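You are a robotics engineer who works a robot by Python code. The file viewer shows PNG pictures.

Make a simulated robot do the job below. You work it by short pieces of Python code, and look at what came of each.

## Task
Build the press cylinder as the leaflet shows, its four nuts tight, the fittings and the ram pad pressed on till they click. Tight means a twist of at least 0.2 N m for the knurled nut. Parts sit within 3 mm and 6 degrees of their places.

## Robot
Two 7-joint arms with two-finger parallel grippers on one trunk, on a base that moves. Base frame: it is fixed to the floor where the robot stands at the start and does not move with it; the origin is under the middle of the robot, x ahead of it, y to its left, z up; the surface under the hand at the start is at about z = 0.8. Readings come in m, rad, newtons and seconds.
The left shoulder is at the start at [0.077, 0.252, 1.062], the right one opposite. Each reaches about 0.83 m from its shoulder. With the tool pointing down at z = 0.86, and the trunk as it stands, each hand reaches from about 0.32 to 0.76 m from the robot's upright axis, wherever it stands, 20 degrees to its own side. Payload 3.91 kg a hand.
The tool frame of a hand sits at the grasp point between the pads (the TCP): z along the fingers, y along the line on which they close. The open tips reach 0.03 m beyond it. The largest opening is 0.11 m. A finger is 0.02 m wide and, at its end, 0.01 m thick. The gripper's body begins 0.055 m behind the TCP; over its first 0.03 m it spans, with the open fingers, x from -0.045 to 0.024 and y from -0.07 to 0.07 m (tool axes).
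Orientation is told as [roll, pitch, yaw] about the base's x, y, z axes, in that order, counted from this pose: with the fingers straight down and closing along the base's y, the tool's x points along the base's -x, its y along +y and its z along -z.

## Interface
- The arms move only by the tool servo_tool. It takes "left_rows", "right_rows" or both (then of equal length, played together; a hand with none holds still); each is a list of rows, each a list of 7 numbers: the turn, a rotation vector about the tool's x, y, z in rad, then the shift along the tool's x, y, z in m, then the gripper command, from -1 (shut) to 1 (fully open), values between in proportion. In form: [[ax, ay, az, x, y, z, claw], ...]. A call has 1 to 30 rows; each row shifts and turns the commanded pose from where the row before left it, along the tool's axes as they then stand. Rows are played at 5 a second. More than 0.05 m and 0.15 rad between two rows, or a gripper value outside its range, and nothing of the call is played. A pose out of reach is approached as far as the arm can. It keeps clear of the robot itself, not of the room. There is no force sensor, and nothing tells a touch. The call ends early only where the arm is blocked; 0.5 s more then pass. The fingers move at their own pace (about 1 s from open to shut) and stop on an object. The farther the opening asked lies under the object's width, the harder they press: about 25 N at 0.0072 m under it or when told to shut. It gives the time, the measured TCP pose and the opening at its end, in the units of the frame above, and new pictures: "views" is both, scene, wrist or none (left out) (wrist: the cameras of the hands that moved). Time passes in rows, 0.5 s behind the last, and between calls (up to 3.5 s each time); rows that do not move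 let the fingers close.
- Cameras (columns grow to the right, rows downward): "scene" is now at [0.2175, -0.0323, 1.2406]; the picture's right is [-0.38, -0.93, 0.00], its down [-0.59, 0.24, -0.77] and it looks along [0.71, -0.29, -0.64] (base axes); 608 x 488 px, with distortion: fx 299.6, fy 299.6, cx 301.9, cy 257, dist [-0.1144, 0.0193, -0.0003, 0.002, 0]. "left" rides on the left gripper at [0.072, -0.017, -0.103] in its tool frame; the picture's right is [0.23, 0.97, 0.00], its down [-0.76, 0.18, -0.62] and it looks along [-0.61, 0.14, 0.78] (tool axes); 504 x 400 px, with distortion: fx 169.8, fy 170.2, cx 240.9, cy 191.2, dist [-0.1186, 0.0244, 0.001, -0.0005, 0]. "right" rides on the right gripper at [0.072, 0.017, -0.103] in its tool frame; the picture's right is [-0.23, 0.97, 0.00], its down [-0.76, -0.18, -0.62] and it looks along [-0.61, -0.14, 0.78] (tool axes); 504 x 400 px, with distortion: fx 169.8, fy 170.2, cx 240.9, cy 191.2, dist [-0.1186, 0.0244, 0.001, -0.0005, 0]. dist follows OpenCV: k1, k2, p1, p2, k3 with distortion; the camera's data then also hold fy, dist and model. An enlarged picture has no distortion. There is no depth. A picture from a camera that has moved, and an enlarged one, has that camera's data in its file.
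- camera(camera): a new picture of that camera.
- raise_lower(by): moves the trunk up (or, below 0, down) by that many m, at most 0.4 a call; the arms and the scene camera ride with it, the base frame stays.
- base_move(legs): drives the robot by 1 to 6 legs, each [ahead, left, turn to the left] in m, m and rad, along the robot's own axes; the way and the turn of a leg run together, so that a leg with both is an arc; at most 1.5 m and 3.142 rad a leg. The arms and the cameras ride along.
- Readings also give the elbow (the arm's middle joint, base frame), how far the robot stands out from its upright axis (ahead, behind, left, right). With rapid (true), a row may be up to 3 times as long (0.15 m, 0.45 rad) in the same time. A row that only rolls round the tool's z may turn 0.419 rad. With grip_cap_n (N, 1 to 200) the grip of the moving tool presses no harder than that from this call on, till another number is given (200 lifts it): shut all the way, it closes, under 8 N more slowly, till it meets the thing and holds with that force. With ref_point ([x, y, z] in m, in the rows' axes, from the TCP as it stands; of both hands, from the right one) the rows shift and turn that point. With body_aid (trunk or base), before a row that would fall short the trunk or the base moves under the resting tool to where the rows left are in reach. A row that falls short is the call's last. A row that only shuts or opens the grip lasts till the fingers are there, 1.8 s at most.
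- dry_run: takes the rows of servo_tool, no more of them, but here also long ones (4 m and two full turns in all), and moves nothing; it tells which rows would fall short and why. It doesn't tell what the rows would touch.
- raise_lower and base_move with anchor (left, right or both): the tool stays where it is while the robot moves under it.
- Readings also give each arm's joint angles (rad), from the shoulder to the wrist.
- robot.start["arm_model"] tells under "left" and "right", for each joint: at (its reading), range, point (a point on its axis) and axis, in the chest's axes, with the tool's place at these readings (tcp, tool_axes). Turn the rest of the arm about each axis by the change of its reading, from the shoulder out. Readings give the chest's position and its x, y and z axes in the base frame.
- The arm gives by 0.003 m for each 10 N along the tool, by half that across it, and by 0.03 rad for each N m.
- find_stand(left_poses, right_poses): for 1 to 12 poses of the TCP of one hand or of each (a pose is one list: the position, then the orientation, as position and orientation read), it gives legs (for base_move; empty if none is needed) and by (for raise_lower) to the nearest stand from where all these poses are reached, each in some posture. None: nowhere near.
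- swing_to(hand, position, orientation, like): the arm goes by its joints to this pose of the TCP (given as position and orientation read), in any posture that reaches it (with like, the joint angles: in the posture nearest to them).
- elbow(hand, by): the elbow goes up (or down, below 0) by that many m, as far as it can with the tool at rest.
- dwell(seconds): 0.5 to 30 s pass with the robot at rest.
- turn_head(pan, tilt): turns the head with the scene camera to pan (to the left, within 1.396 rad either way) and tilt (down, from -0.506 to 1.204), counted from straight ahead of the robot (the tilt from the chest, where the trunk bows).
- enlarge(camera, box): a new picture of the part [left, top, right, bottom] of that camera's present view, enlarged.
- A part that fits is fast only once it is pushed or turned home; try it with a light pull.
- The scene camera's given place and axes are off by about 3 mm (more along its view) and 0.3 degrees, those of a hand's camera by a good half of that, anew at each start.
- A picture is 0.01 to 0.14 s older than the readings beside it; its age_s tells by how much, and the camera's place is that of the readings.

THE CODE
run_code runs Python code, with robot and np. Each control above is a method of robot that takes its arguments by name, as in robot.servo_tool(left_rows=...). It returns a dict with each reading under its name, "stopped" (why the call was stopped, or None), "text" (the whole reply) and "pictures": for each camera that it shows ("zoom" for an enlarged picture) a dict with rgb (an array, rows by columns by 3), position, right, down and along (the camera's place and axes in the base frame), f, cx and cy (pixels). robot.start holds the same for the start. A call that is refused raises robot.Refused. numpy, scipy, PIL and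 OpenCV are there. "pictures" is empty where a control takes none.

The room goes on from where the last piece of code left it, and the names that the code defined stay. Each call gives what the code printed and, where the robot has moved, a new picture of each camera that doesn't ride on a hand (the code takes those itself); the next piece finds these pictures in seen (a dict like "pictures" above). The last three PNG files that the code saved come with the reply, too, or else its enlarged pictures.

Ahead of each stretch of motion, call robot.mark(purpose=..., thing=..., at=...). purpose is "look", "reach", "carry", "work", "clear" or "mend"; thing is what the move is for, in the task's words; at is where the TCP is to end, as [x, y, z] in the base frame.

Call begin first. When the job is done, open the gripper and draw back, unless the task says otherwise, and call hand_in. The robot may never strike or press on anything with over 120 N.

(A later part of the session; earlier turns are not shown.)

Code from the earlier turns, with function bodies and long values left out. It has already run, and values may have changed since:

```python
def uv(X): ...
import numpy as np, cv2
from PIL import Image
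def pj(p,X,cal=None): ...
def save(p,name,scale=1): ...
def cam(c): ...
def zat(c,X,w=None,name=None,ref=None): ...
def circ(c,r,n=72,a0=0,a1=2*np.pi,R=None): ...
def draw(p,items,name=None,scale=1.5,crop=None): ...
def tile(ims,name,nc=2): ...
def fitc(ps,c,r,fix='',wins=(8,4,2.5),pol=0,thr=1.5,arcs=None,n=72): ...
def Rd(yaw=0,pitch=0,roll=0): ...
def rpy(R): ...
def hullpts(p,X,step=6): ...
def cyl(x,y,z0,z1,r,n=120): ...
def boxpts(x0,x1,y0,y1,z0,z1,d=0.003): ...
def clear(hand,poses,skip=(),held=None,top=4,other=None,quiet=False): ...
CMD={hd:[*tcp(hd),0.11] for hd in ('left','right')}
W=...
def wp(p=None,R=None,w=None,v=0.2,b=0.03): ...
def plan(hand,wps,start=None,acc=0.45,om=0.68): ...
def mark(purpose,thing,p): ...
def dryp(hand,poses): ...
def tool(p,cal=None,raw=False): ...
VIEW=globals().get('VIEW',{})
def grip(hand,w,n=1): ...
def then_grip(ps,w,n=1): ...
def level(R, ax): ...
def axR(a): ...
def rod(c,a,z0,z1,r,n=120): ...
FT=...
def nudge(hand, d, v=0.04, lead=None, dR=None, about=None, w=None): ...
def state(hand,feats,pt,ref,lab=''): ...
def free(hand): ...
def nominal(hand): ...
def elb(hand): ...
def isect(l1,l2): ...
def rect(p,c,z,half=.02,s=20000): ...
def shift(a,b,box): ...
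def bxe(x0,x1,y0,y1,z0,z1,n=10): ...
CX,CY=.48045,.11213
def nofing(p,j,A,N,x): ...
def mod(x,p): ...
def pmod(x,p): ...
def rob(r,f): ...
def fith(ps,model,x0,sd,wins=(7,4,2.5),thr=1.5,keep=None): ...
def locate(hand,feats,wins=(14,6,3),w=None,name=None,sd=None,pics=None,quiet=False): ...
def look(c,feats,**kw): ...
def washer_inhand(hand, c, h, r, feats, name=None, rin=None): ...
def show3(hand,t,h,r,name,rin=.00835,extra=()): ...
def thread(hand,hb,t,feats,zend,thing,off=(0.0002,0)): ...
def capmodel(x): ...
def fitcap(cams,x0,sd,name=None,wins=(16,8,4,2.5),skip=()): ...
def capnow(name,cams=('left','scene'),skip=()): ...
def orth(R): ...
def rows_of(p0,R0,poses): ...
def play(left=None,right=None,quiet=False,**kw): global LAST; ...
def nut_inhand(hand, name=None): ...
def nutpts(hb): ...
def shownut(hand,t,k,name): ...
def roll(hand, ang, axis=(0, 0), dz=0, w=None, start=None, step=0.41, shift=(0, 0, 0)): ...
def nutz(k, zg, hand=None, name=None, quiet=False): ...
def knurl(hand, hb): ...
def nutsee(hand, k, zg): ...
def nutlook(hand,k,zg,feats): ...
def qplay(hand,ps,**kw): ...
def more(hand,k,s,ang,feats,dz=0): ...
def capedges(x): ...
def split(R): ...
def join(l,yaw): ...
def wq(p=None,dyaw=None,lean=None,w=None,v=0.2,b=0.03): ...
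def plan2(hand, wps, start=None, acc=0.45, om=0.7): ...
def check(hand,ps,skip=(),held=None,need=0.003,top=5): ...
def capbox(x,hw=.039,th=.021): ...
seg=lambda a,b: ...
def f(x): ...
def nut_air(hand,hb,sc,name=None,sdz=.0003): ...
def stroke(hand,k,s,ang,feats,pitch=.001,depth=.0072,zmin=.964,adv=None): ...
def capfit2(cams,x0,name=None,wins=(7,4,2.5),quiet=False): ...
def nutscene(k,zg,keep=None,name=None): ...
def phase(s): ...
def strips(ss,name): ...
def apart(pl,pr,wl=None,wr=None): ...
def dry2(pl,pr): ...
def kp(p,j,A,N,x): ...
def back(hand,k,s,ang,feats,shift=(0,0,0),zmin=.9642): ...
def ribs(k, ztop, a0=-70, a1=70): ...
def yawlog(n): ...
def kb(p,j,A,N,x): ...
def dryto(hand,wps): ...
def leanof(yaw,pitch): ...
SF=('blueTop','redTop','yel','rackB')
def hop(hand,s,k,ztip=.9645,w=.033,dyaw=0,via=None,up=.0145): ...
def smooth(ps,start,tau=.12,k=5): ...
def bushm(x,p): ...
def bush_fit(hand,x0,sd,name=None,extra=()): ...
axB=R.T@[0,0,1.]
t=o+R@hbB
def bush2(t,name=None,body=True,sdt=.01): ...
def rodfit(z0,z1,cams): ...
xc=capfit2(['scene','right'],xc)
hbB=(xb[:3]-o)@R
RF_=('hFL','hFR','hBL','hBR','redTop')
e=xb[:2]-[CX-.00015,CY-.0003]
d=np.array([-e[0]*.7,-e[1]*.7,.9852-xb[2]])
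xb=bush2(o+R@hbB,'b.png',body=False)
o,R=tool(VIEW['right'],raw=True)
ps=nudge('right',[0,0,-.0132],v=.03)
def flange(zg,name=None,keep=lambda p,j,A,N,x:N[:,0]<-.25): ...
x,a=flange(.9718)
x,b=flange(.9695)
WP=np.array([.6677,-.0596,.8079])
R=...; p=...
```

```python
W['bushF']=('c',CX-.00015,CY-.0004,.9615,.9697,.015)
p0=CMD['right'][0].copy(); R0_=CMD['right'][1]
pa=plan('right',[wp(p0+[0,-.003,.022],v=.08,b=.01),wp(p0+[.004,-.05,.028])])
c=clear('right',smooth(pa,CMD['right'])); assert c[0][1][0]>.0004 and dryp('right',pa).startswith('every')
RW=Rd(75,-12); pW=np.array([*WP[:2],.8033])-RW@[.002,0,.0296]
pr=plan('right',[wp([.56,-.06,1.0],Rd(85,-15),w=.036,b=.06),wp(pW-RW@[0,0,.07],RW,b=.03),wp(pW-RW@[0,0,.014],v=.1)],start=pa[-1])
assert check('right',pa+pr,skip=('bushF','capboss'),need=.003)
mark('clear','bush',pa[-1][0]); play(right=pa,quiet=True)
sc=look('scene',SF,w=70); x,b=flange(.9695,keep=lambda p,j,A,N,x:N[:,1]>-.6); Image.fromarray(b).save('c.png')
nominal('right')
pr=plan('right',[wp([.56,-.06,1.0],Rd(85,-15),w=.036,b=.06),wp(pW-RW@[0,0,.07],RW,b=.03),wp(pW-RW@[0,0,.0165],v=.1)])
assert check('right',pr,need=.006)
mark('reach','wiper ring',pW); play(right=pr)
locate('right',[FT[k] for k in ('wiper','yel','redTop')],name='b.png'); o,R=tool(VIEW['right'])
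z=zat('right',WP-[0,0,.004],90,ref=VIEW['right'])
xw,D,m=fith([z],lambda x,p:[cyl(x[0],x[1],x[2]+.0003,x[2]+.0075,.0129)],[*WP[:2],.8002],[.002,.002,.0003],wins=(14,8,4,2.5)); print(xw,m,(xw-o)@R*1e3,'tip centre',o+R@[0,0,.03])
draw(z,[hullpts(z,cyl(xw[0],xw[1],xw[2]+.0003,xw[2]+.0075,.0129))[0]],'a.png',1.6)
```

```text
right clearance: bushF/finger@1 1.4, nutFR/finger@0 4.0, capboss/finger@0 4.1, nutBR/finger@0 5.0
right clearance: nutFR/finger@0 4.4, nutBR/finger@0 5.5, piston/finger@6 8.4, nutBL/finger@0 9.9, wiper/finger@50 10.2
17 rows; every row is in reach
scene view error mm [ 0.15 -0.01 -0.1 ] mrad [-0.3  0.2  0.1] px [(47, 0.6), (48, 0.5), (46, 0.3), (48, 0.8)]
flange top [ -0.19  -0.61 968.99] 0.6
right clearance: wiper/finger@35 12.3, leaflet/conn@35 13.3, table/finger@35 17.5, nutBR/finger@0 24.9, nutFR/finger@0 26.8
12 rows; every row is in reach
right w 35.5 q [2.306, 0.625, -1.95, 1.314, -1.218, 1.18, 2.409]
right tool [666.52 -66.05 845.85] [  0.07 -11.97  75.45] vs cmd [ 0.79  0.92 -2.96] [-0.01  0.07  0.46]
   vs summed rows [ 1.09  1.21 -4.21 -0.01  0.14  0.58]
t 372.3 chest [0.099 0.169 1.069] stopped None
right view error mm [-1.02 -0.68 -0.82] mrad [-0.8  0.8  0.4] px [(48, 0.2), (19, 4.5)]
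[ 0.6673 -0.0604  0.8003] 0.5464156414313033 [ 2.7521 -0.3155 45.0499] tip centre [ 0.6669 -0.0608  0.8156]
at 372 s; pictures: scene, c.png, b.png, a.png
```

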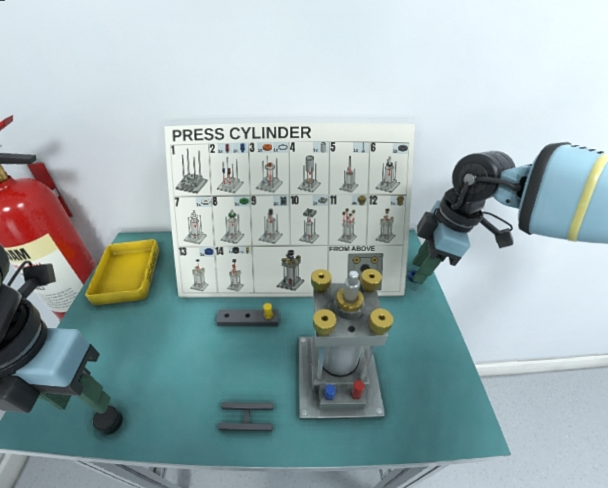

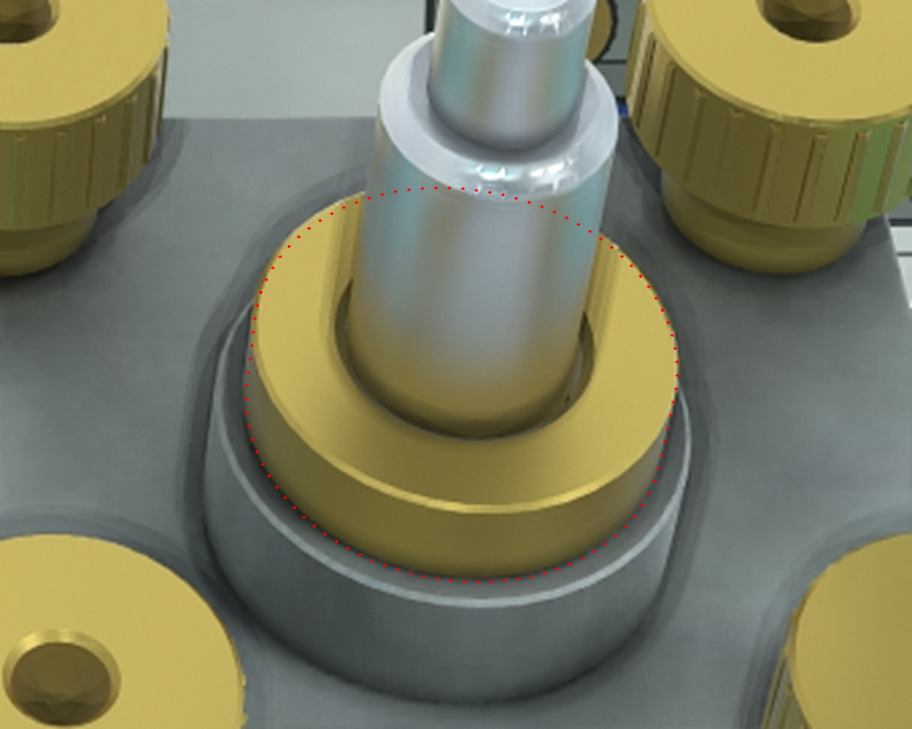

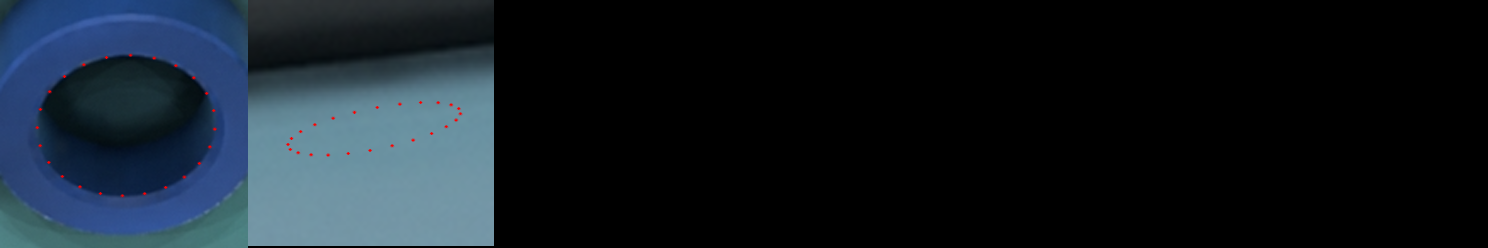

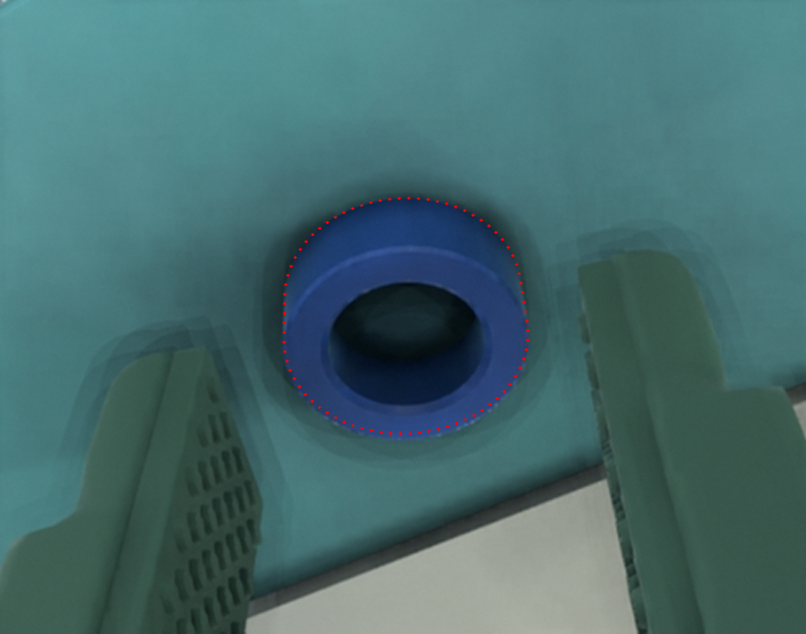

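```python
locate('right',[FT['wiper']]); o,R=tool(VIEW['right']); z=zat('right',WP-[0,0,.004],90,ref=VIEW['right'])
xw,D,m=fith([z],lambda x,p:[cyl(x[0],x[1],x[2]+.0003,x[2]+x[4]-.0003,x[3])],[*WP[:2],.8002,.0129,.008],[.002,.002,.0005,.0001,.0005],wins=(14,8,4,2.5)); print(np.round(xw*1e3,2),m,(xw[:3]-o)@R*1e3,'tip centre',o+R@[0,0,.03], tool(VIEW['right'],raw=True)[0]+R@[0,0,.03])
tip=o+R@[0,0,.03]; hb=(xw[:3]-o)@R
dz=(tip[2]-xw[2])-.0035; d=R@[0,hb[1],0]+R[:,2]*dz/(-R[2,2]); print(d)
ps=nudge('right',d,v=.04); ps=then_grip(ps+[ps[-1]],0.0)
mark('reach','wiper ring',o+d); play(right=ps)
FT.pop('wiper'); o,R=tool(VIEW['right']); z=zat('right',WP-[0,0,.004],90,ref=VIEW['right'])
xw2,D,m=fith([z],lambda x,p:[cyl(x[0],x[1],x[2]+.0003,x[2]+xw[4]-.0003,xw[3])],xw[:3],[.002,.002,.001],wins=(16,8,4,2.5),keep=lambda p,j,A,N,x:np.abs(N[:,1])>0.5)
hbW=(xw2-o)@R; axW=R.T@[0,0,1.]; print(xw2,m,hbW*1e3,'tip centre over its underside',((o+R@[0,0,.03])[2]-xw2[2])*1e3)
draw(z,[hullpts(z,cyl(xw2[0],xw2[1],xw2[2]+.0003,xw2[2]+xw[4]-.0003,xw[3]))[0]],'a.png',1.6)
```

```text
right view error mm [-1.01 -0.7  -0.9 ] mrad [-0.9  0.8  0.3] px [(48, 0.2)]
[667.36 -60.5  800.26  12.93   8.59] 0.25299347294986774 [ 2.7444 -0.3847 44.9941] tip centre [ 0.6669 -0.0608  0.8155] [ 0.668  -0.06    0.8165]
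[ 0.001   0.0023 -0.0117]
right w 24.6 q [2.286, 0.618, -1.953, 1.309, -1.227, 1.159, 2.421]
right tool [666.2  -65.37 834.18] [  0.1  -12.11  74.89] vs cmd [-0.5  -0.71 -2.89] [ 0.14  0.06 -0.09]
   vs summed rows [-0.22 -0.41 -4.15  0.14  0.13  0.03]
t 373.6 chest [0.099 0.169 1.069] stopped None
[ 0.6673 -0.061   0.8011] 0.4349836605834412 [ 2.4796  0.0097 33.257 ] tip centre over its underside 3.704855422751896
at 374 s; pictures: scene, a.png
```

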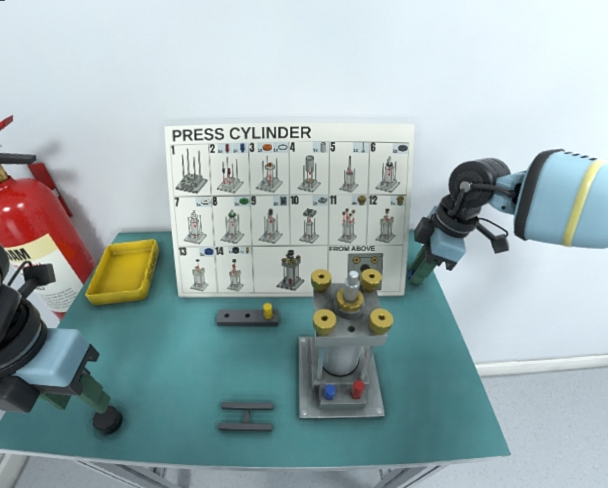

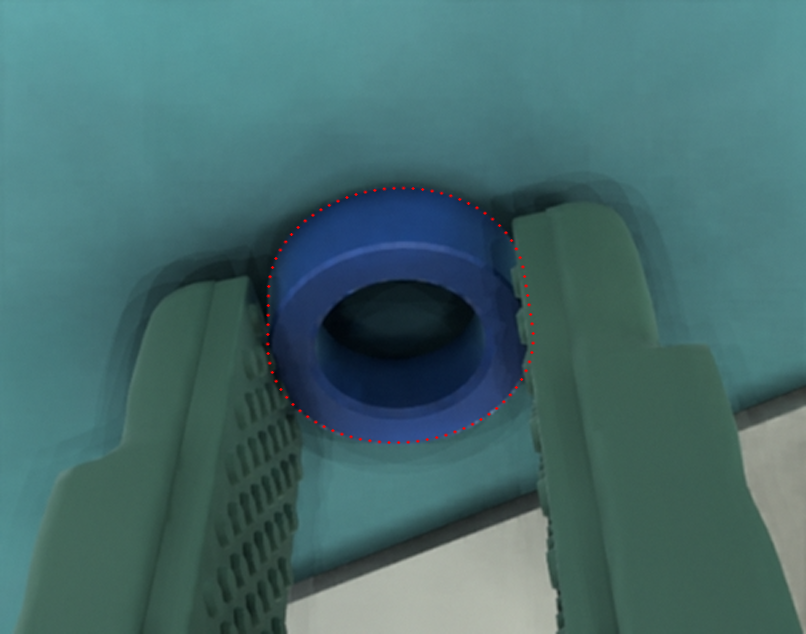

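```python
W.pop('wiper',None)
wippts=hbW+cyl(0,0,0,.0085,.013,30)@axR(axW).T
Rw=level(Rd(92,-12),axW); AX=np.array([CX-.00025,CY-.0003]); tgt=np.array([*AX,1.0135])-Rw@hbW; q0=CMD['right'][0]
pr=plan('right',[wp(q0-CMD['right'][1]@[0,0,.035],v=.1,b=.015),wp([.575,-.06,1.01],Rd(85,-12),b=.08),wp(tgt+[.004,-.02,.018],Rw,b=.02),wp(tgt,v=.06)])
assert check('right',pr,held=(.0247,wippts),skip=(('table','held'),('table','finger')))
sc=look('scene',SF,w=70); xr=rodfit(.975,.991,['scene'])
mark('carry','wiper ring',tgt); play(right=pr)
RF_=('hFL','hFR','hBL','hBR','redTop')
locate('right',[FT[k] for k in RF_],name='b.png'); sc=look('scene',SF,w=70)
def part2(hand,t,ax,bodies,wg,name=None,sdt=.01,sd=.001,wh=96,ws=70,occl=()):
    # bodies: (z0, z1, r) along the part's axis from the point t
    zc=np.mean([b[:2] for b in bodies]); zo=zat(hand,t+[0,0,zc],wh,ref=VIEW[hand]); zs=zat('scene',t+[0,0,zc],ws,ref=VIEW['scene']); o,R=tool(VIEW[hand])
    def mod(x,p): return [rod(x[:3],[x[3],x[4],1],*b) for b in bodies]
    fing=[o+(boxpts(-.0108,.0108,0,.011,.0305,-.02,.004)+[0,wg/2-.0006,0])*[1,s_,1]@R.T for s_ in (1,-1)]
    def kp(p,j,A,N,x):
        k=np.ones(len(A),bool); occ=mod(x,p)[:j]+list(occl)+fing
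        if p['cam']=='scene' and abs(R[0,1])>.7: occ=mod(x,p)[:j]+list(occl)+[min(fing,key=lambda F:F[:,0].mean())]
        for X in occ:
            Hh=hullpts(p,X)[0].astype(np.float32); k&=np.array([cv2.pointPolygonTest(Hh,(float(a[0]),float(a[1])),True)<-4 for a in A])
        return k
    a=R@ax; x,D,m=fith([zo,zs],mod,np.r_[t,a[:2]],[sd,sd,sd,sdt,sdt],wins=(10,5,3,2),keep=kp)
    print('part at',np.round((x[:3]-[CX,CY,0])*1e3,2),'tilt deg',np.round(np.degrees(x[3:]),2),'in hand',np.round((x[:3]-o)@R*1e3,2),'px',round(m,2))
    if name: tile([draw(z,[hullpts(z,X)[0] for X in mod(x,z)]+[e for p,j,e,n in D if p is z and len(e)],scale=1.6) for z in (zo,zs)],name,2)
    return x
o,R=tool(VIEW['right']); WB=[(.0003,.0082,.01293)]
xw=part2('right',o+R@hbW,axW,WB,.0246,'a.png'); xr=rodfit(.975,.991,['scene','right'])
```

```text
right clearance: stub/held@41 9.9, leaflet/conn@0 10.3, piston/held@41 19.5, bushF/held@41 43.8, nutBR/held@28 44.2
14 rows; every row is in reach
scene view error mm [ 0.12  0.01 -0.01] mrad [-0.2  0.   0.2] px [(46, 0.6), (48, 0.6), (46, 0.2), (48, 0.8)]
rod [-0.   -0.23  8.  ] 0.11 [31]
right w 24.6 q [2.717, 0.506, -1.749, 1.854, -0.986, 1.347, 2.813]
right tool [ 479.92  105.88 1043.71] [  0.16 -12.08  91.85] vs cmd [-0.5  -1.4  -2.83] [-0.03  0.06 -0.12]
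   vs summed rows [-0.34 -1.52 -3.85 -0.03  0.12 -0.  ]
t 376.8 chest [0.098 0.172 1.07 ] stopped None
right view error mm [-0.26  0.32 -0.13] mrad [ 0.3  0.7 -0.2] px [(38, 0.8), (48, 1.3), (30, 0.4), (48, 0.7), (47, 0.4)]
scene view error mm [ 0.18 -0.01 -0.08] mrad [-0.2  0.   0.2] px [(47, 0.8), (48, 0.7), (47, 0.2), (48, 0.8)]
part at [  -0.76   -0.85 1010.07] tilt deg [ 0.02 -0.26] in hand [ 2.1  -0.34 33.84] px 0.5
rod [-0.34 -0.16  7.99] 0.13 [30, 18]
at 377 s; pictures: scene, b.png, a.png
```

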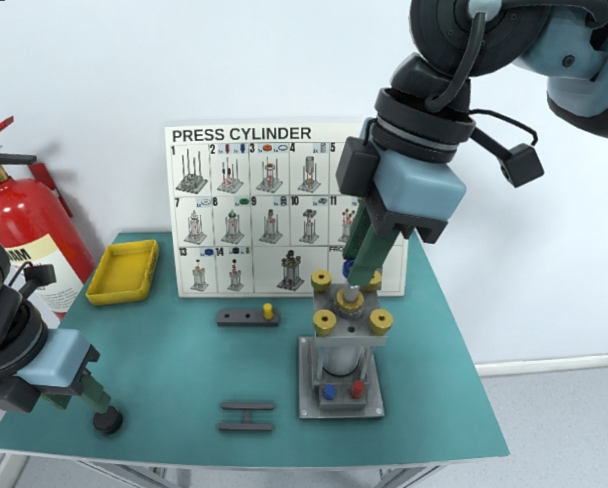

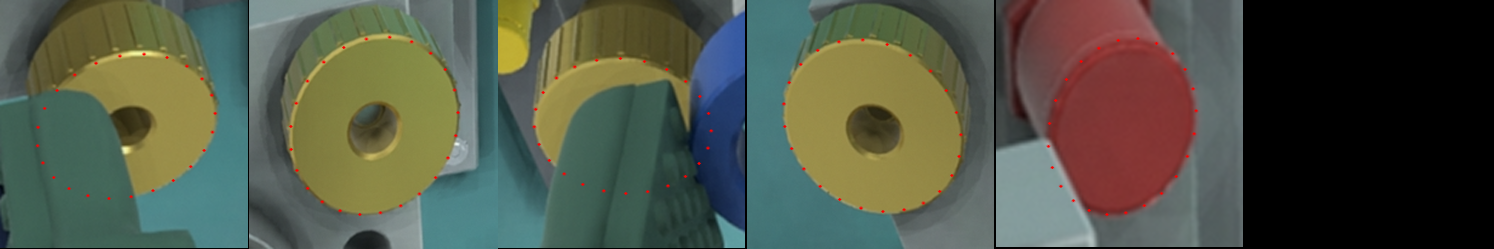

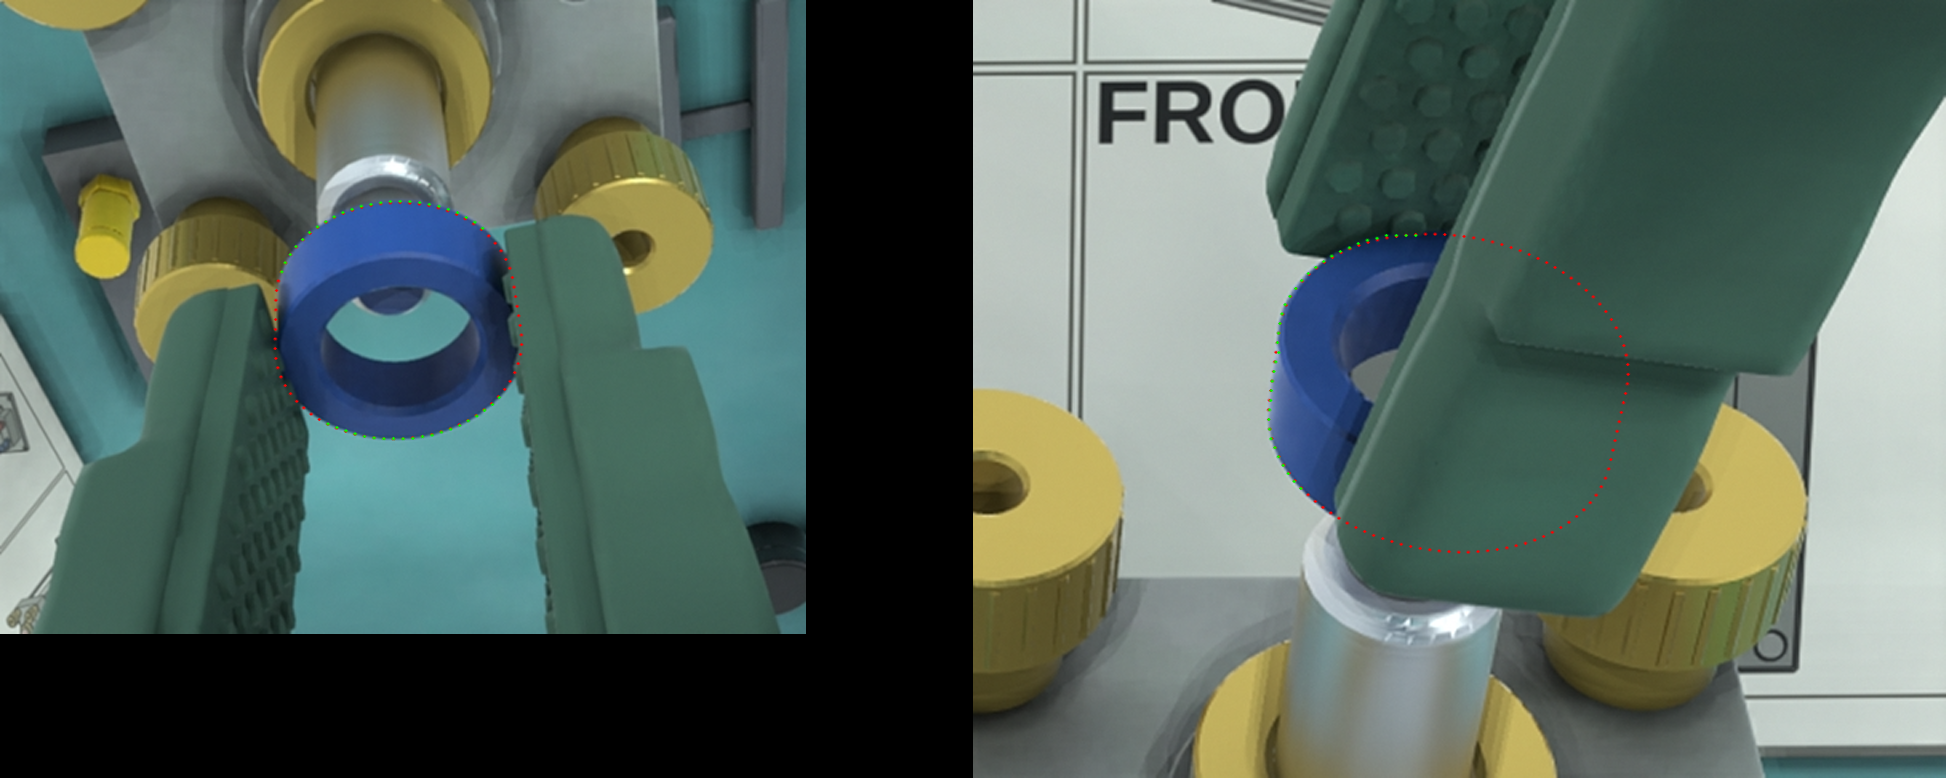

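```python
o,R=tool(VIEW['right']); hbW=(xw[:3]-o)@R; AX=np.array([CX-.0003,CY-.0002])
d=np.r_[AX-xw[:2],.9865-xw[2]]
mark('carry','wiper ring',o+[d[0],d[1],.9697-xw[2]])
play(right=nudge('right',d,lead=.3,v=.035))
locate('right',[FT[k] for k in ('hFR','hBR','redTop')]); sc=look('scene',SF,w=70); o,R=tool(VIEW['right'])
RODH=[cyl(*AX,.995,1.0065,.0052),cyl(*AX,.9935,.994,.008)]
xw=part2('right',o+R@hbW,axW,WB,.0246,'a.png',occl=RODH)
assert abs(xw[2]-.9865)<.002 and np.abs(xw[3:]).max()<.03
d=np.r_[(AX-xw[:2])*.5,.9697-xw[2]]
play(right=nudge('right',d,v=.03))
sc=look('scene',SF,w=70)
def wipsee(zg,keep=lambda p,j,A,N,x:N[:,0]<-.25):
    zs=zat('scene',[CX,CY,zg+.004],56,ref=VIEW['scene'])
    x,D,m=fith([zs],lambda x,p:[cyl(x[0],x[1],x[2]+.0003,x[2]+.0082,.01293)],[*AX,zg],[.0002,.0004,.002],wins=(14,7,3,2),keep=keep)
    print('wiper underside',np.round((x-[CX,CY,0])*1e3,2),round(m,2)); return x,draw(zs,[hullpts(zs,cyl(x[0],x[1],x[2]+.0003,x[2]+.0082,.01293),9)[0]],scale=1.5)
x,a=wipsee(.9697); tile([a,zat('right',[CX,CY,.975],96,ref=VIEW['right'])],'b.png',2)
```

```text
right w 24.6 q [2.686, 0.506, -1.772, 1.887, -1.028, 1.304, 2.829]
right tool [ 480.73  107.78 1020.44] [  0.11 -11.97  91.87] vs cmd [-0.16 -0.16 -2.52] [-0.14  0.01 -0.11]
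   vs summed rows [-0.02 -0.27 -3.54 -0.14  0.07  0.01]
t 377.9 chest [0.097 0.172 1.07 ] stopped None
right view error mm [-0.81  0.04  0.06] mrad [ 0.3  1.2 -0. ] px [(48, 1.0), (48, 0.9), (44, 0.4)]
scene view error mm [ 0.21  0.03 -0.13] mrad [-0.2  0.1  0.1] px [(47, 0.8), (48, 0.6), (46, 0.2), (48, 0.8)]
part at [ -0.58   0.57 987.05] tilt deg [-0.01 -0.08] in hand [ 2.2  -0.31 33.75] px 0.43
right w 24.6 q [2.662, 0.51, -1.791, 1.909, -1.059, 1.272, 2.84]
right tool [ 479.96  107.42 1004.2 ] [  0.07 -12.06  91.92] vs cmd [-1.06 -0.13 -1.4 ] [-0.05 -0.03 -0.07]
   vs summed rows [-0.95 -0.24 -2.43 -0.04  0.03  0.05]
t 379.2 chest [0.097 0.172 1.07 ] stopped None
scene view error mm [ 0.14  0.01 -0.07] mrad [-0.2  0.1  0.1] px [(48, 0.9), (48, 0.5), (46, 0.1), (48, 0.8)]
wiper underside [ -0.28   0.49 969.22] 0.3
at 380 s; pictures: scene, a.png, b.png
```

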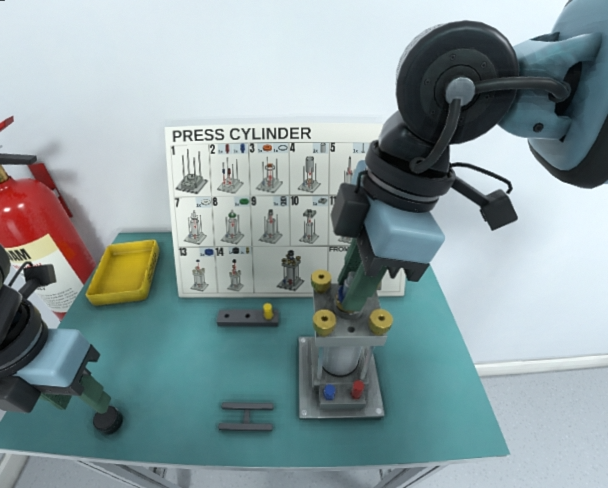

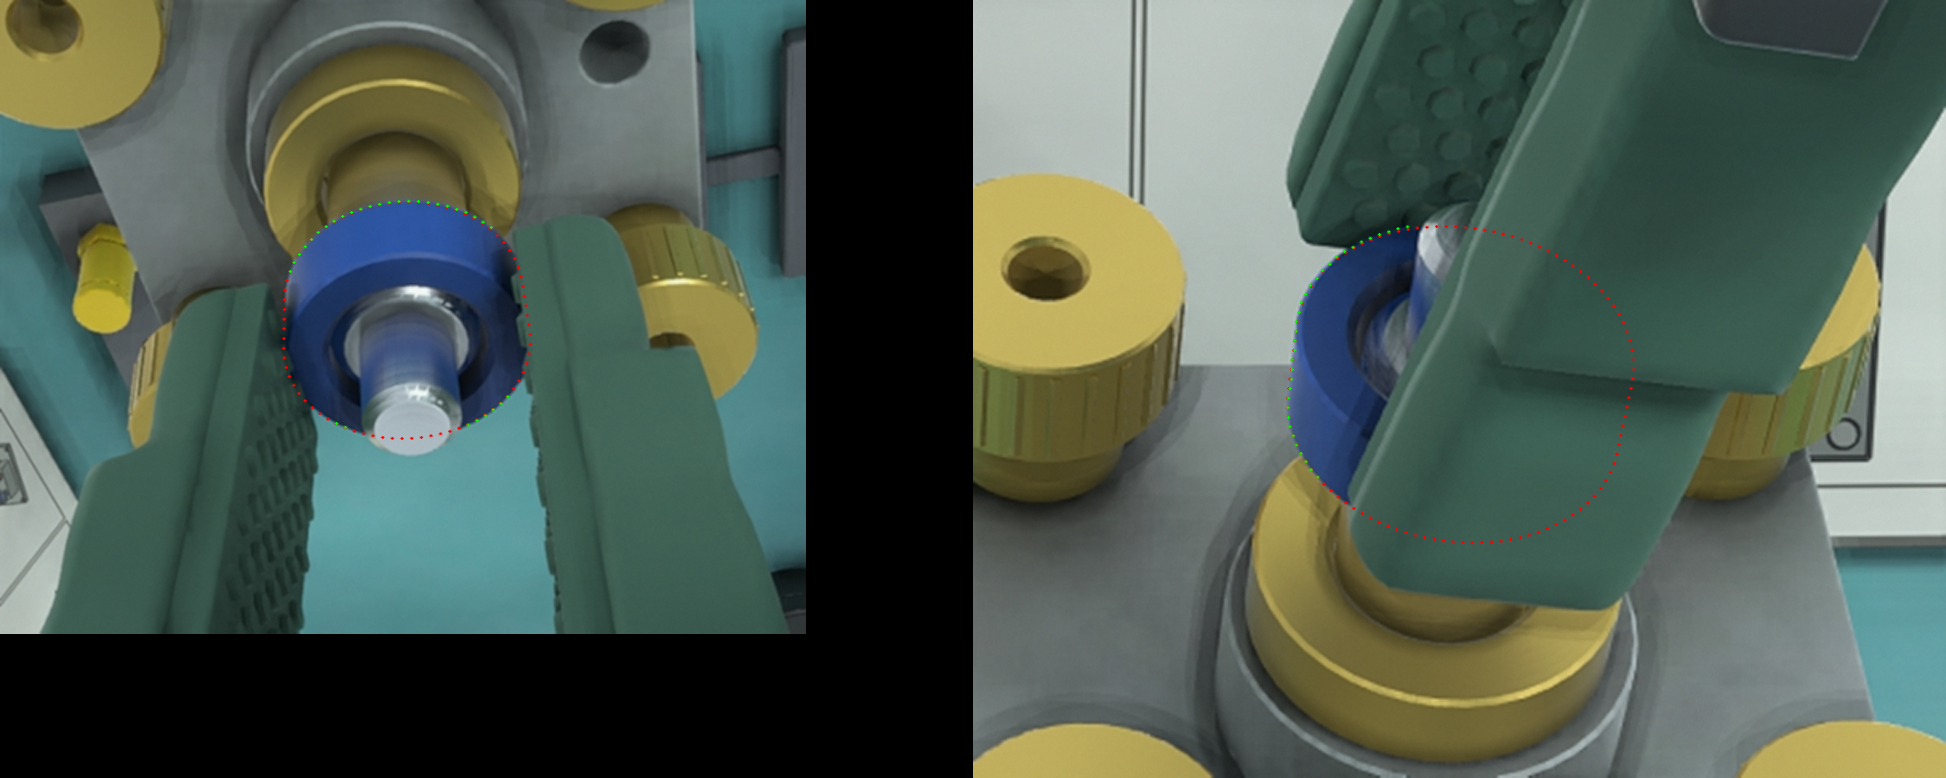

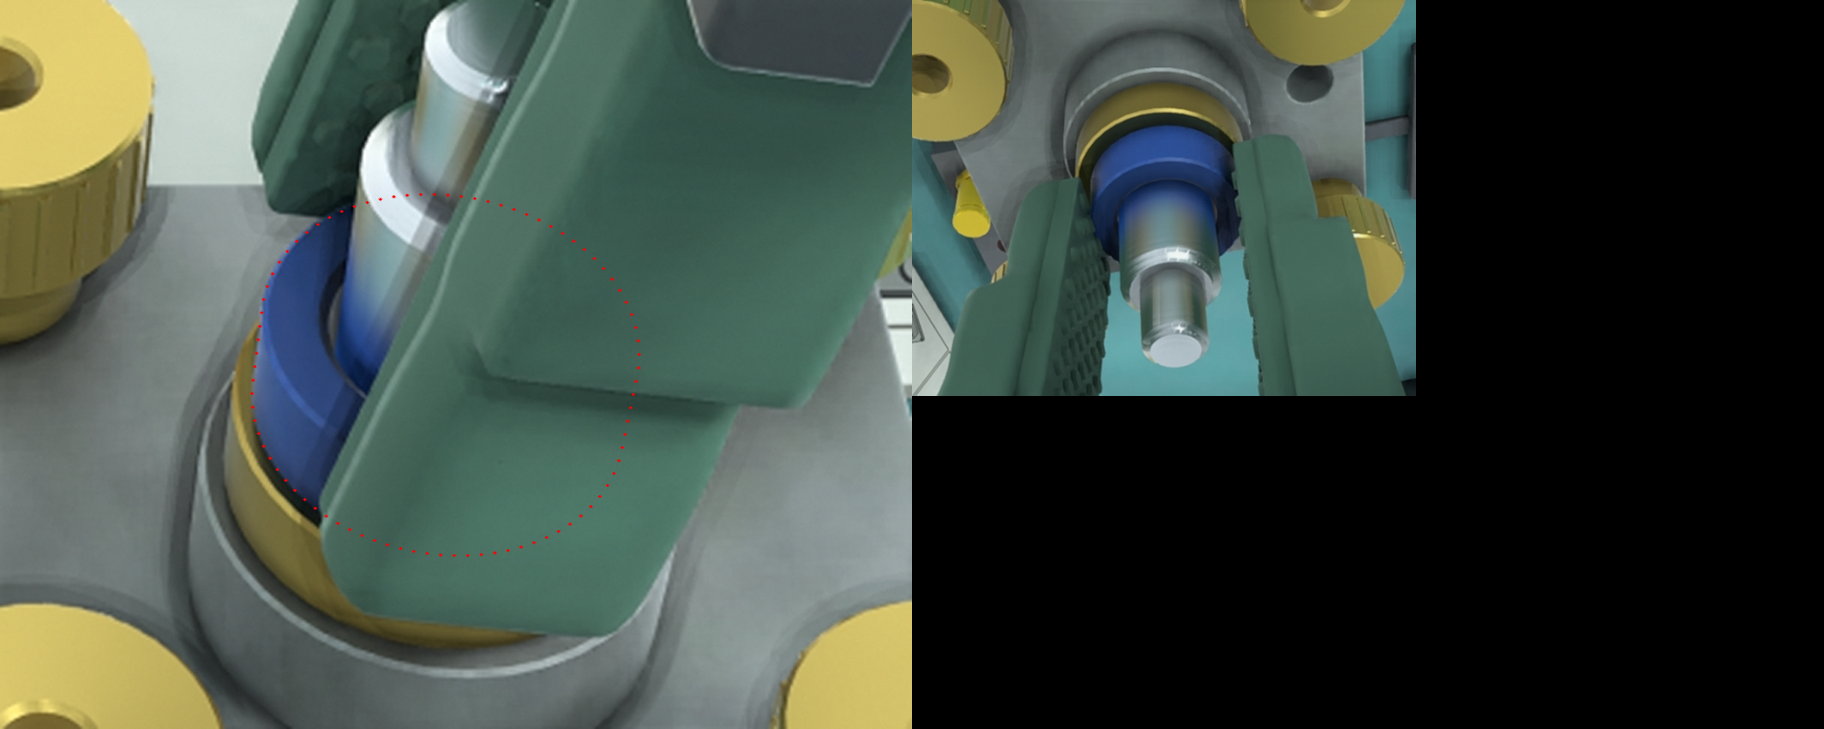

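```python
W['wiperF']=('c',*AX,.9693,.978,.013)
p0=CMD['right'][0].copy(); st=(p0,CMD['right'][1],.032)
pa=[st]+plan('right',[wp(p0+[0,0,.018],v=.07,b=.008),wp(p0+[.002,.04,.034],v=.15)],start=st)
c=clear('right',smooth(pa[1:],pa[0])); assert c[0][1][0]>.002 and dryp('right',pa).startswith('every')
YE=FT['yel'][0]; print(YE)
pr=plan2('right',[wq([.545,.215,1.02],dyaw=60,lean=[0,0],w=.024,b=.04),wq([YE[0],YE[1],.93],dyaw=88,b=.03),wq([YE[0],YE[1],YE[2]+.03+.010],v=.1)],start=pa[-1])
print(check('right',pa+pr,skip=('wiperF','bushF'),need=.003),apart(None,pa+pr))
mark('clear','wiper ring',pa[-1][0]); play(right=pa,quiet=True)
nominal('right'); y0=np.degrees(split(CMD['right'][1])[1])
pr=plan2('right',[wq([.545,.215,1.02],dyaw=60,lean=[0,0],w=.024,b=.04),wq([YE[0],YE[1],.93],dyaw=180-y0,b=.03),wq([YE[0],YE[1],YE[2]+.03+.010],v=.1)])
assert check('right',pr,need=.006)
mark('reach','yellow fitting',YE+[0,0,.023]); play(right=pr)
sc=look('scene',('blueTop','redTop','hFL','hFR','hBR','hBL'),w=70)
x,a=wipsee(.9695,keep=lambda p,j,A,N,x:N[:,1]>-.6); Image.fromarray(a).save('c.png')
locate('right',[FT[k] for k in ('yel','rackB')],name='b.png'); o,R=tool(VIEW['right']); print((YE-o)@R*1e3)
tile([zat('right',YE-[0,0,.01],90,ref=VIEW['right']),zat('scene',YE,60,ref=sc),VIEW['right']],'a.png',3)
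```

```text
right clearance: wiperF/finger@0 2.3, bushF/finger@0 5.4, piston/finger@13 6.8, nutBL/finger@0 9.1
[0.5698 0.2216 0.8379]
right clearance: piston/finger@0 -3.1, stub/finger@0 -0.2, nutBL/finger@2 8.9, nutFR/finger@2 10.1, nutFL/finger@2 10.4
21 rows; every row is in reach
hands at least 158 mm apart, row 15.5
False 0.1583780835706963
right clearance: yellow/finger@44 11.2, leaflet/cam@44 27.1, nutBL/finger@14 27.9, stub/finger@0 28.9, piston/finger@0 29.4
15 rows; every row is in reach
right w 24.7 q [2.293, 0.003, -1.777, 1.29, -1.358, 1.422, 1.244]
right tool [569.48 221.53 876.73] [  0.16  -0.14 179.8 ] vs cmd [-0.27 -0.03 -1.21] [-0.16  0.14 -0.2 ]
   vs summed rows [-0.53  0.06 -2.33 -0.15  0.2  -0.08]
t 384.8 chest [0.098 0.17  1.072] stopped None
scene view error mm [ 0.35 -0.11 -0.46] mrad [ 0.  -0.  -0.2] px [(47, 0.9), (48, 0.2), (48, 0.9), (47, 1.1), (47, 1.2), (48, 1.0)]
wiper underside [ -0.33   0.18 967.43] 0.73
right view error mm [-0.59 -0.68  0.16] mrad [-0.5  0.5  0.4] px [(46, 1.8), (48, 0.7)]
[ 1.0323 -0.9212 38.9703]
at 385 s; pictures: scene, c.png, b.png, a.png
```

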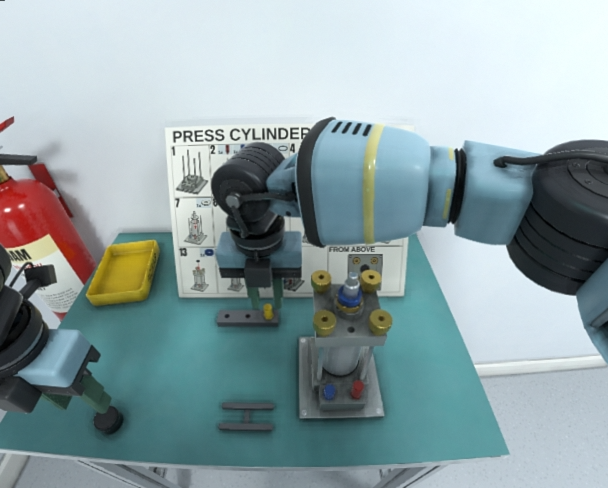

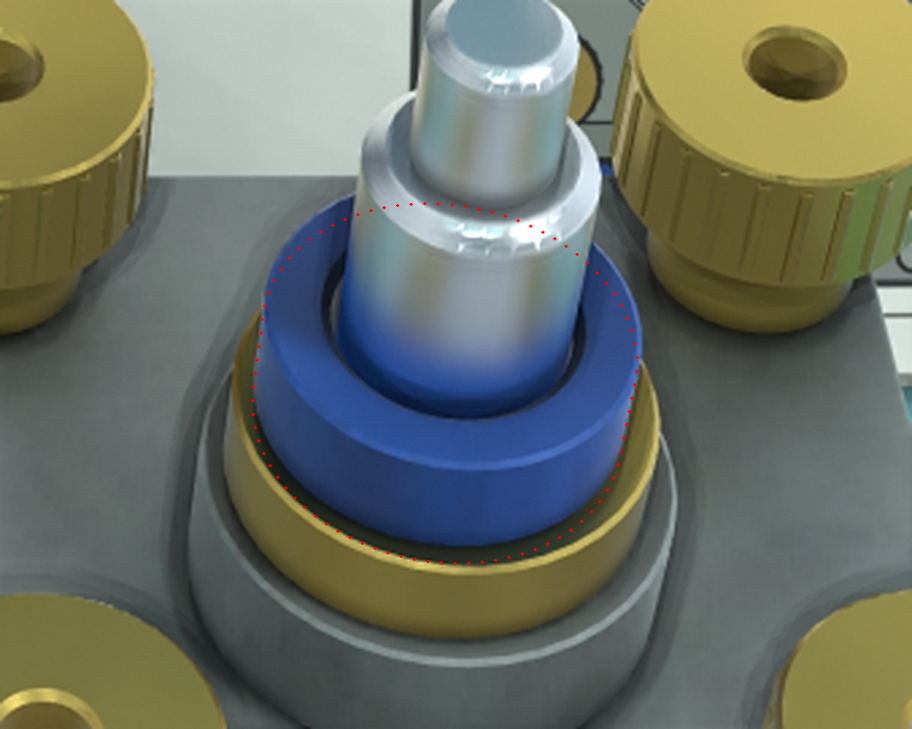

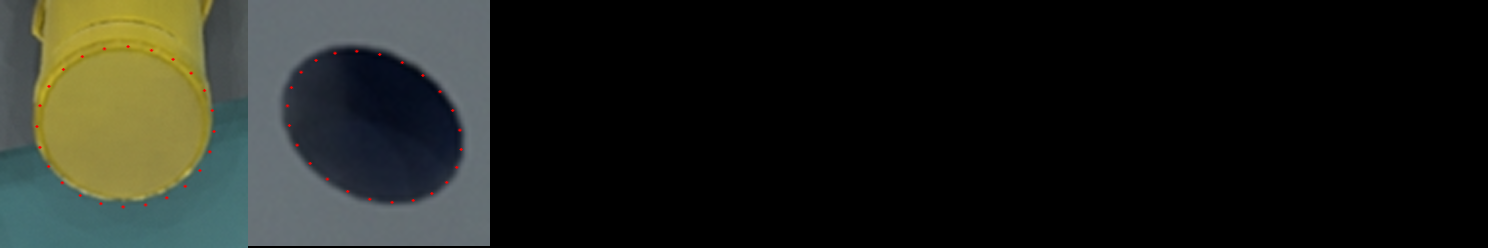

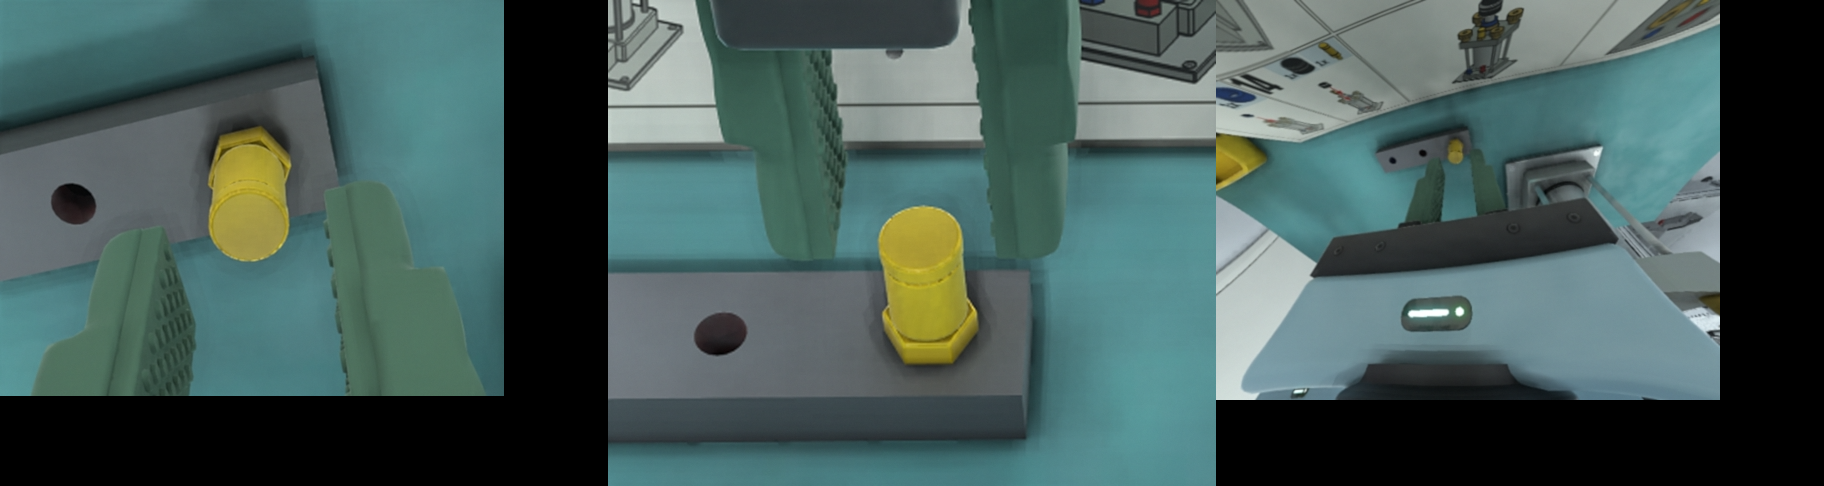

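```python
free('right')
zo=zat('right',YE-[0,0,.01],84,ref=VIEW['right']); zs=zat('scene',YE-[0,0,.01],50,ref=sc)
xy,D,m=fith([zo,zs],lambda x,p:[cyl(x[0],x[1],x[2]-.02,x[2]-.0003,.0068)],YE,[.001,.001,.001],wins=(10,5,3,2),keep=lambda p,j,A,N,x:((A-pj(p,x-[0,0,.008]))@(pj(p,x)-pj(p,x-[0,0,.008]))>0)); hb=(xy-o)@R; print(xy,m,hb*1e3)
d=R@(hb-[0,0,.0228])*[.8,.8,1]
ps=nudge('right',d,v=.045,lead=.4); ps=then_grip(ps+[ps[-1]],0.0)
mark('reach','yellow fitting',o+d); play(right=ps)
sc=look('scene',('blueTop','redTop','rackB'),w=70); locate('right',[FT['rackB']]); o,R=tool(VIEW['right'])
zo=zat('right',YE-[0,0,.01],84,ref=VIEW['right']); zs=zat('scene',YE-[0,0,.01],50,ref=sc)
xy2,D,m=fith([zo],lambda x,p:[cyl(x[0],x[1],x[2]-.02,x[2]-.0003,.0068)],xy,[.001,.001,.0005],wins=(14,7,3,2),keep=lambda p,j,A,N,x:(N[:,1]>.5)); hbY=(xy2-o)@R; axY=R.T@[0,0,1.]; print(xy2,m,hbY*1e3)
tile([draw(z,[hullpts(z,cyl(xy2[0],xy2[1],xy2[2]-.02,xy2[2]-.0003,.0068))[0]],scale=1.6) for z in (zo,zs)],'a.png',2)
```

```text
[0.5702 0.2216 0.8379] 0.5908469367157352 [ 1.4469 -0.9222 39.0149]
right w 12.6 q [2.267, -0.005, -1.792, 1.276, -1.379, 1.401, 1.232]
right tool [571.13 220.25 860.87] [   0.16   -0.09 -179.73] vs cmd [ 0.26 -2.   -0.85] [-0.16  0.09  0.27]
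   vs summed rows [-0.02 -1.91 -1.96 -0.15  0.16  0.39]
t 386.2 chest [0.098 0.17  1.072] stopped None
scene view error mm [ 0.17 -0.07  0.01] mrad [-0.3 -0.1  0.2] px [(47, 0.8), (48, 0.2), (48, 0.8)]
right view error mm [-0.    0.73  0.37] mrad [ 0.7  0.1 -0.3] px [(48, 1.0)]
[0.5698 0.2213 0.8379] 0.18903119012781744 [-1.2548 -0.2725 23.3143]
at 386 s; pictures: scene, a.png
```

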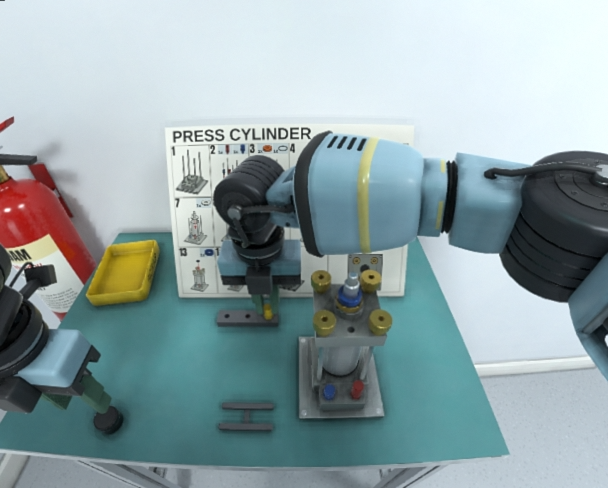

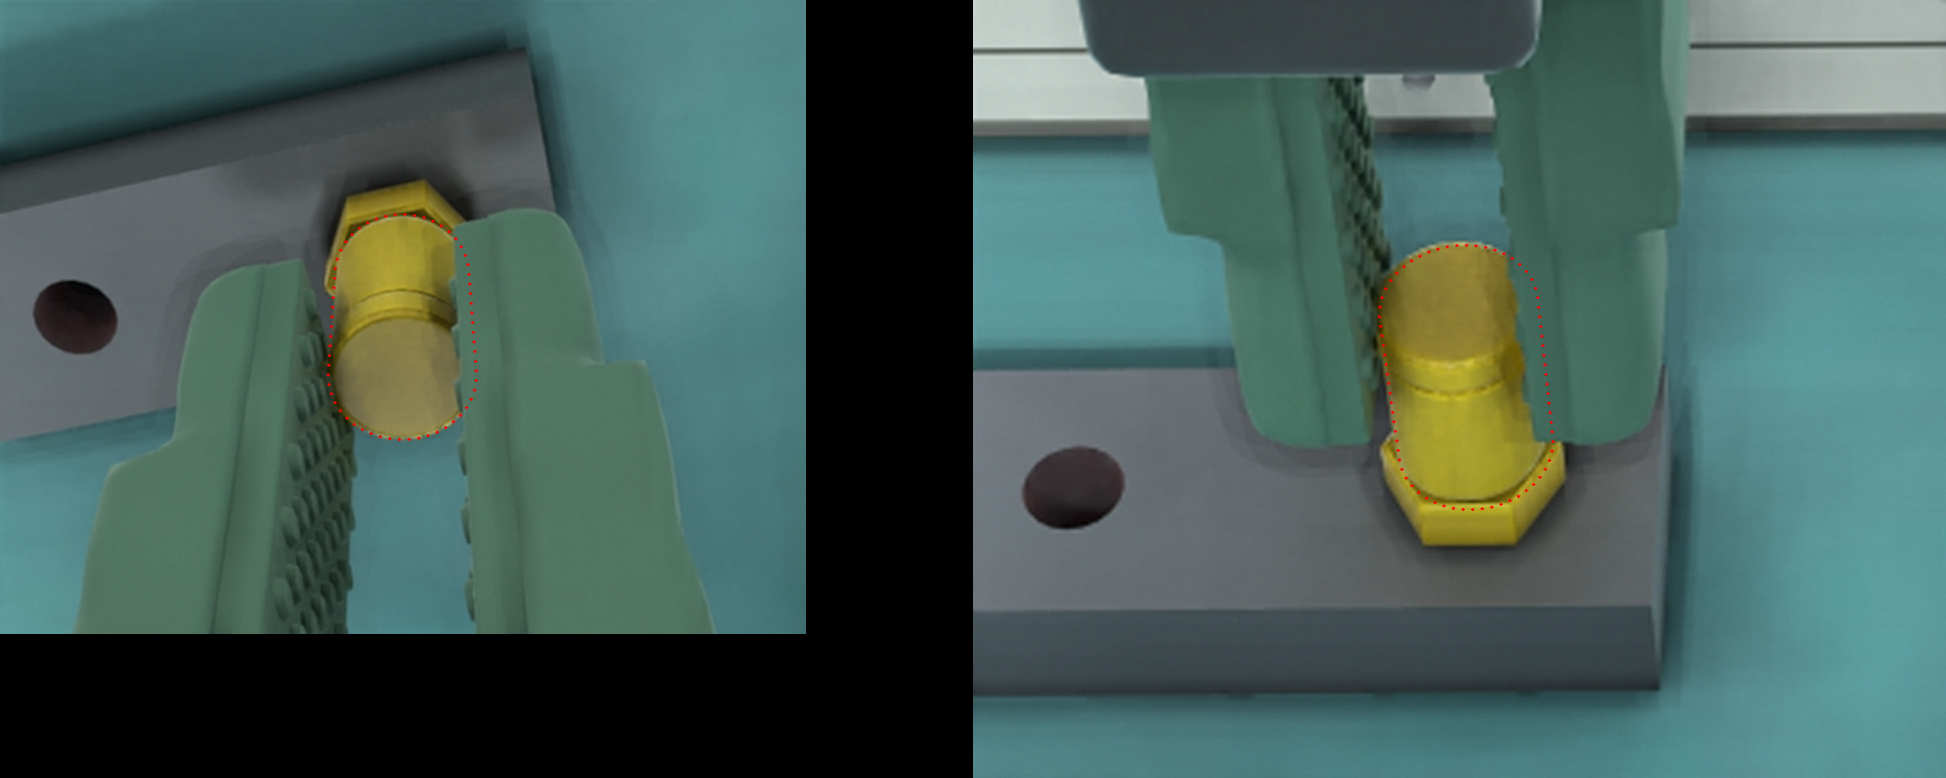

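```python
zp=zat('scene',[CX-.029,CY,.9494],40,ref=sc)
xp,E,m=fitc([zp],[CX-.029,CY-.0005,.9494],.0043,fix='z',pol=1); print('port',np.round((xp-[CX,CY,0,0])*1e3,2),m)
PORT=np.array([(xp[0]+CX-.0291)/2,xp[1],.9494]); print(PORT)
W.pop('yellow',None); FT.pop('yel'); SF=('blueTop','redTop','rackB')
yelpts=hbY+np.r_[cyl(0,0,-.02,0,.0069,20),cyl(0,0,-.026,-.02,.008,20),cyl(0,0,-.0351,-.026,.0037,12)]@axR(axY).T
Ry=level(Rd(180),axY); tgt=PORT+[0,0,.0351+.0062]-Ry@hbY; q0=CMD['right'][0]; print(tgt,rpy(Ry))
up=np.array([0,0,1.])
pr=plan('right',[wp(q0+up*.016,v=.04,b=.002),wp(q0+up*.05,v=.15,b=.02),wp([.475,.215,1.05],Ry,b=.05),wp(tgt+[-.003,.02,.042],b=.018),wp(tgt+[0,0,.022],b=.008,v=.1),wp(tgt,v=.06)])
assert check('right',pr,held=(.0127,yelpts),skip=(('rack','held'),('table','held')),top=6)
clear('right',smooth(pr,CMD['right']),held=(.0127,yelpts),skip=(('rack','held'),('table','held')),top=6); apart(None,pr)
mark('carry','yellow fitting',tgt); play(right=pr)
RF_=('hFL','hFR','hBL','hBR')
locate('right',[FT[k] for k in RF_],name='b.png'); sc=look('scene',SF,w=70); o,R=tool(VIEW['right']); t=o+R@hbY
print((t-PORT)*1e3)
zo=zat('right',t-[0,0,.02],96,ref=VIEW['right']); zs=zat('scene',t-[0,0,.02],64,ref=sc)
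ov=[cyl(t[0],t[1],t[2]-.02,t[2]-.0003,.0068),cyl(t[0],t[1],t[2]-.0348,t[2]-.026,.0037),circ(PORT,.0043)]
tile([draw(z,[hullpts(z,X)[0] for X in ov],scale=1.6) for z in (zo,zs)],'a.png',2)
```

```text
port [-29.09  -0.67 949.4    4.24] 0.3615131669247084
[0.4514 0.1115 0.9494]
[0.4527 0.1112 1.014 ] [  0.12  -0.1  180.  ]
right clearance: capboss/held@44 5.2, cap/held@44 5.9, bushF/held@43 5.9, wiperF/held@41 7.8, nutFR/held@42 9.5, piston/finger@44 10.5
15 rows; every row is in reach
right clearance: capboss/held@89 5.2, cap/held@89 5.9, bushF/held@89 5.9, wiperF/held@89 7.8, nutFR/held@89 9.5, nutFL/held@72 10.2
hands at least 125 mm apart, row 7.5
right w 12.6 q [2.564, 0.421, -1.602, 1.925, -1.152, 1.573, 1.484]
right tool [ 452.72  109.11 1013.73] [   0.15   -0.14 -179.65] vs cmd [ 0.07 -2.12 -0.28] [-0.03  0.04  0.35]
   vs summed rows [ 0.19 -2.29 -1.28 -0.03  0.1   0.46]
t 389.5 chest [0.098 0.17  1.072] stopped None
right view error mm [-1.06  0.21 -0.76] mrad [-0.   0.7 -0.5] px [(40, 0.7), (42, 1.2), (48, 0.9), (46, 0.7)]
scene view error mm [ 0.15  0.02 -0.  ] mrad [-0.2 -0.1  0.3] px [(46, 0.8), (48, 0.6), (48, 0.8)]
[-1.0816 -1.8936 40.3082]
at 390 s; pictures: scene, b.png, a.png
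```

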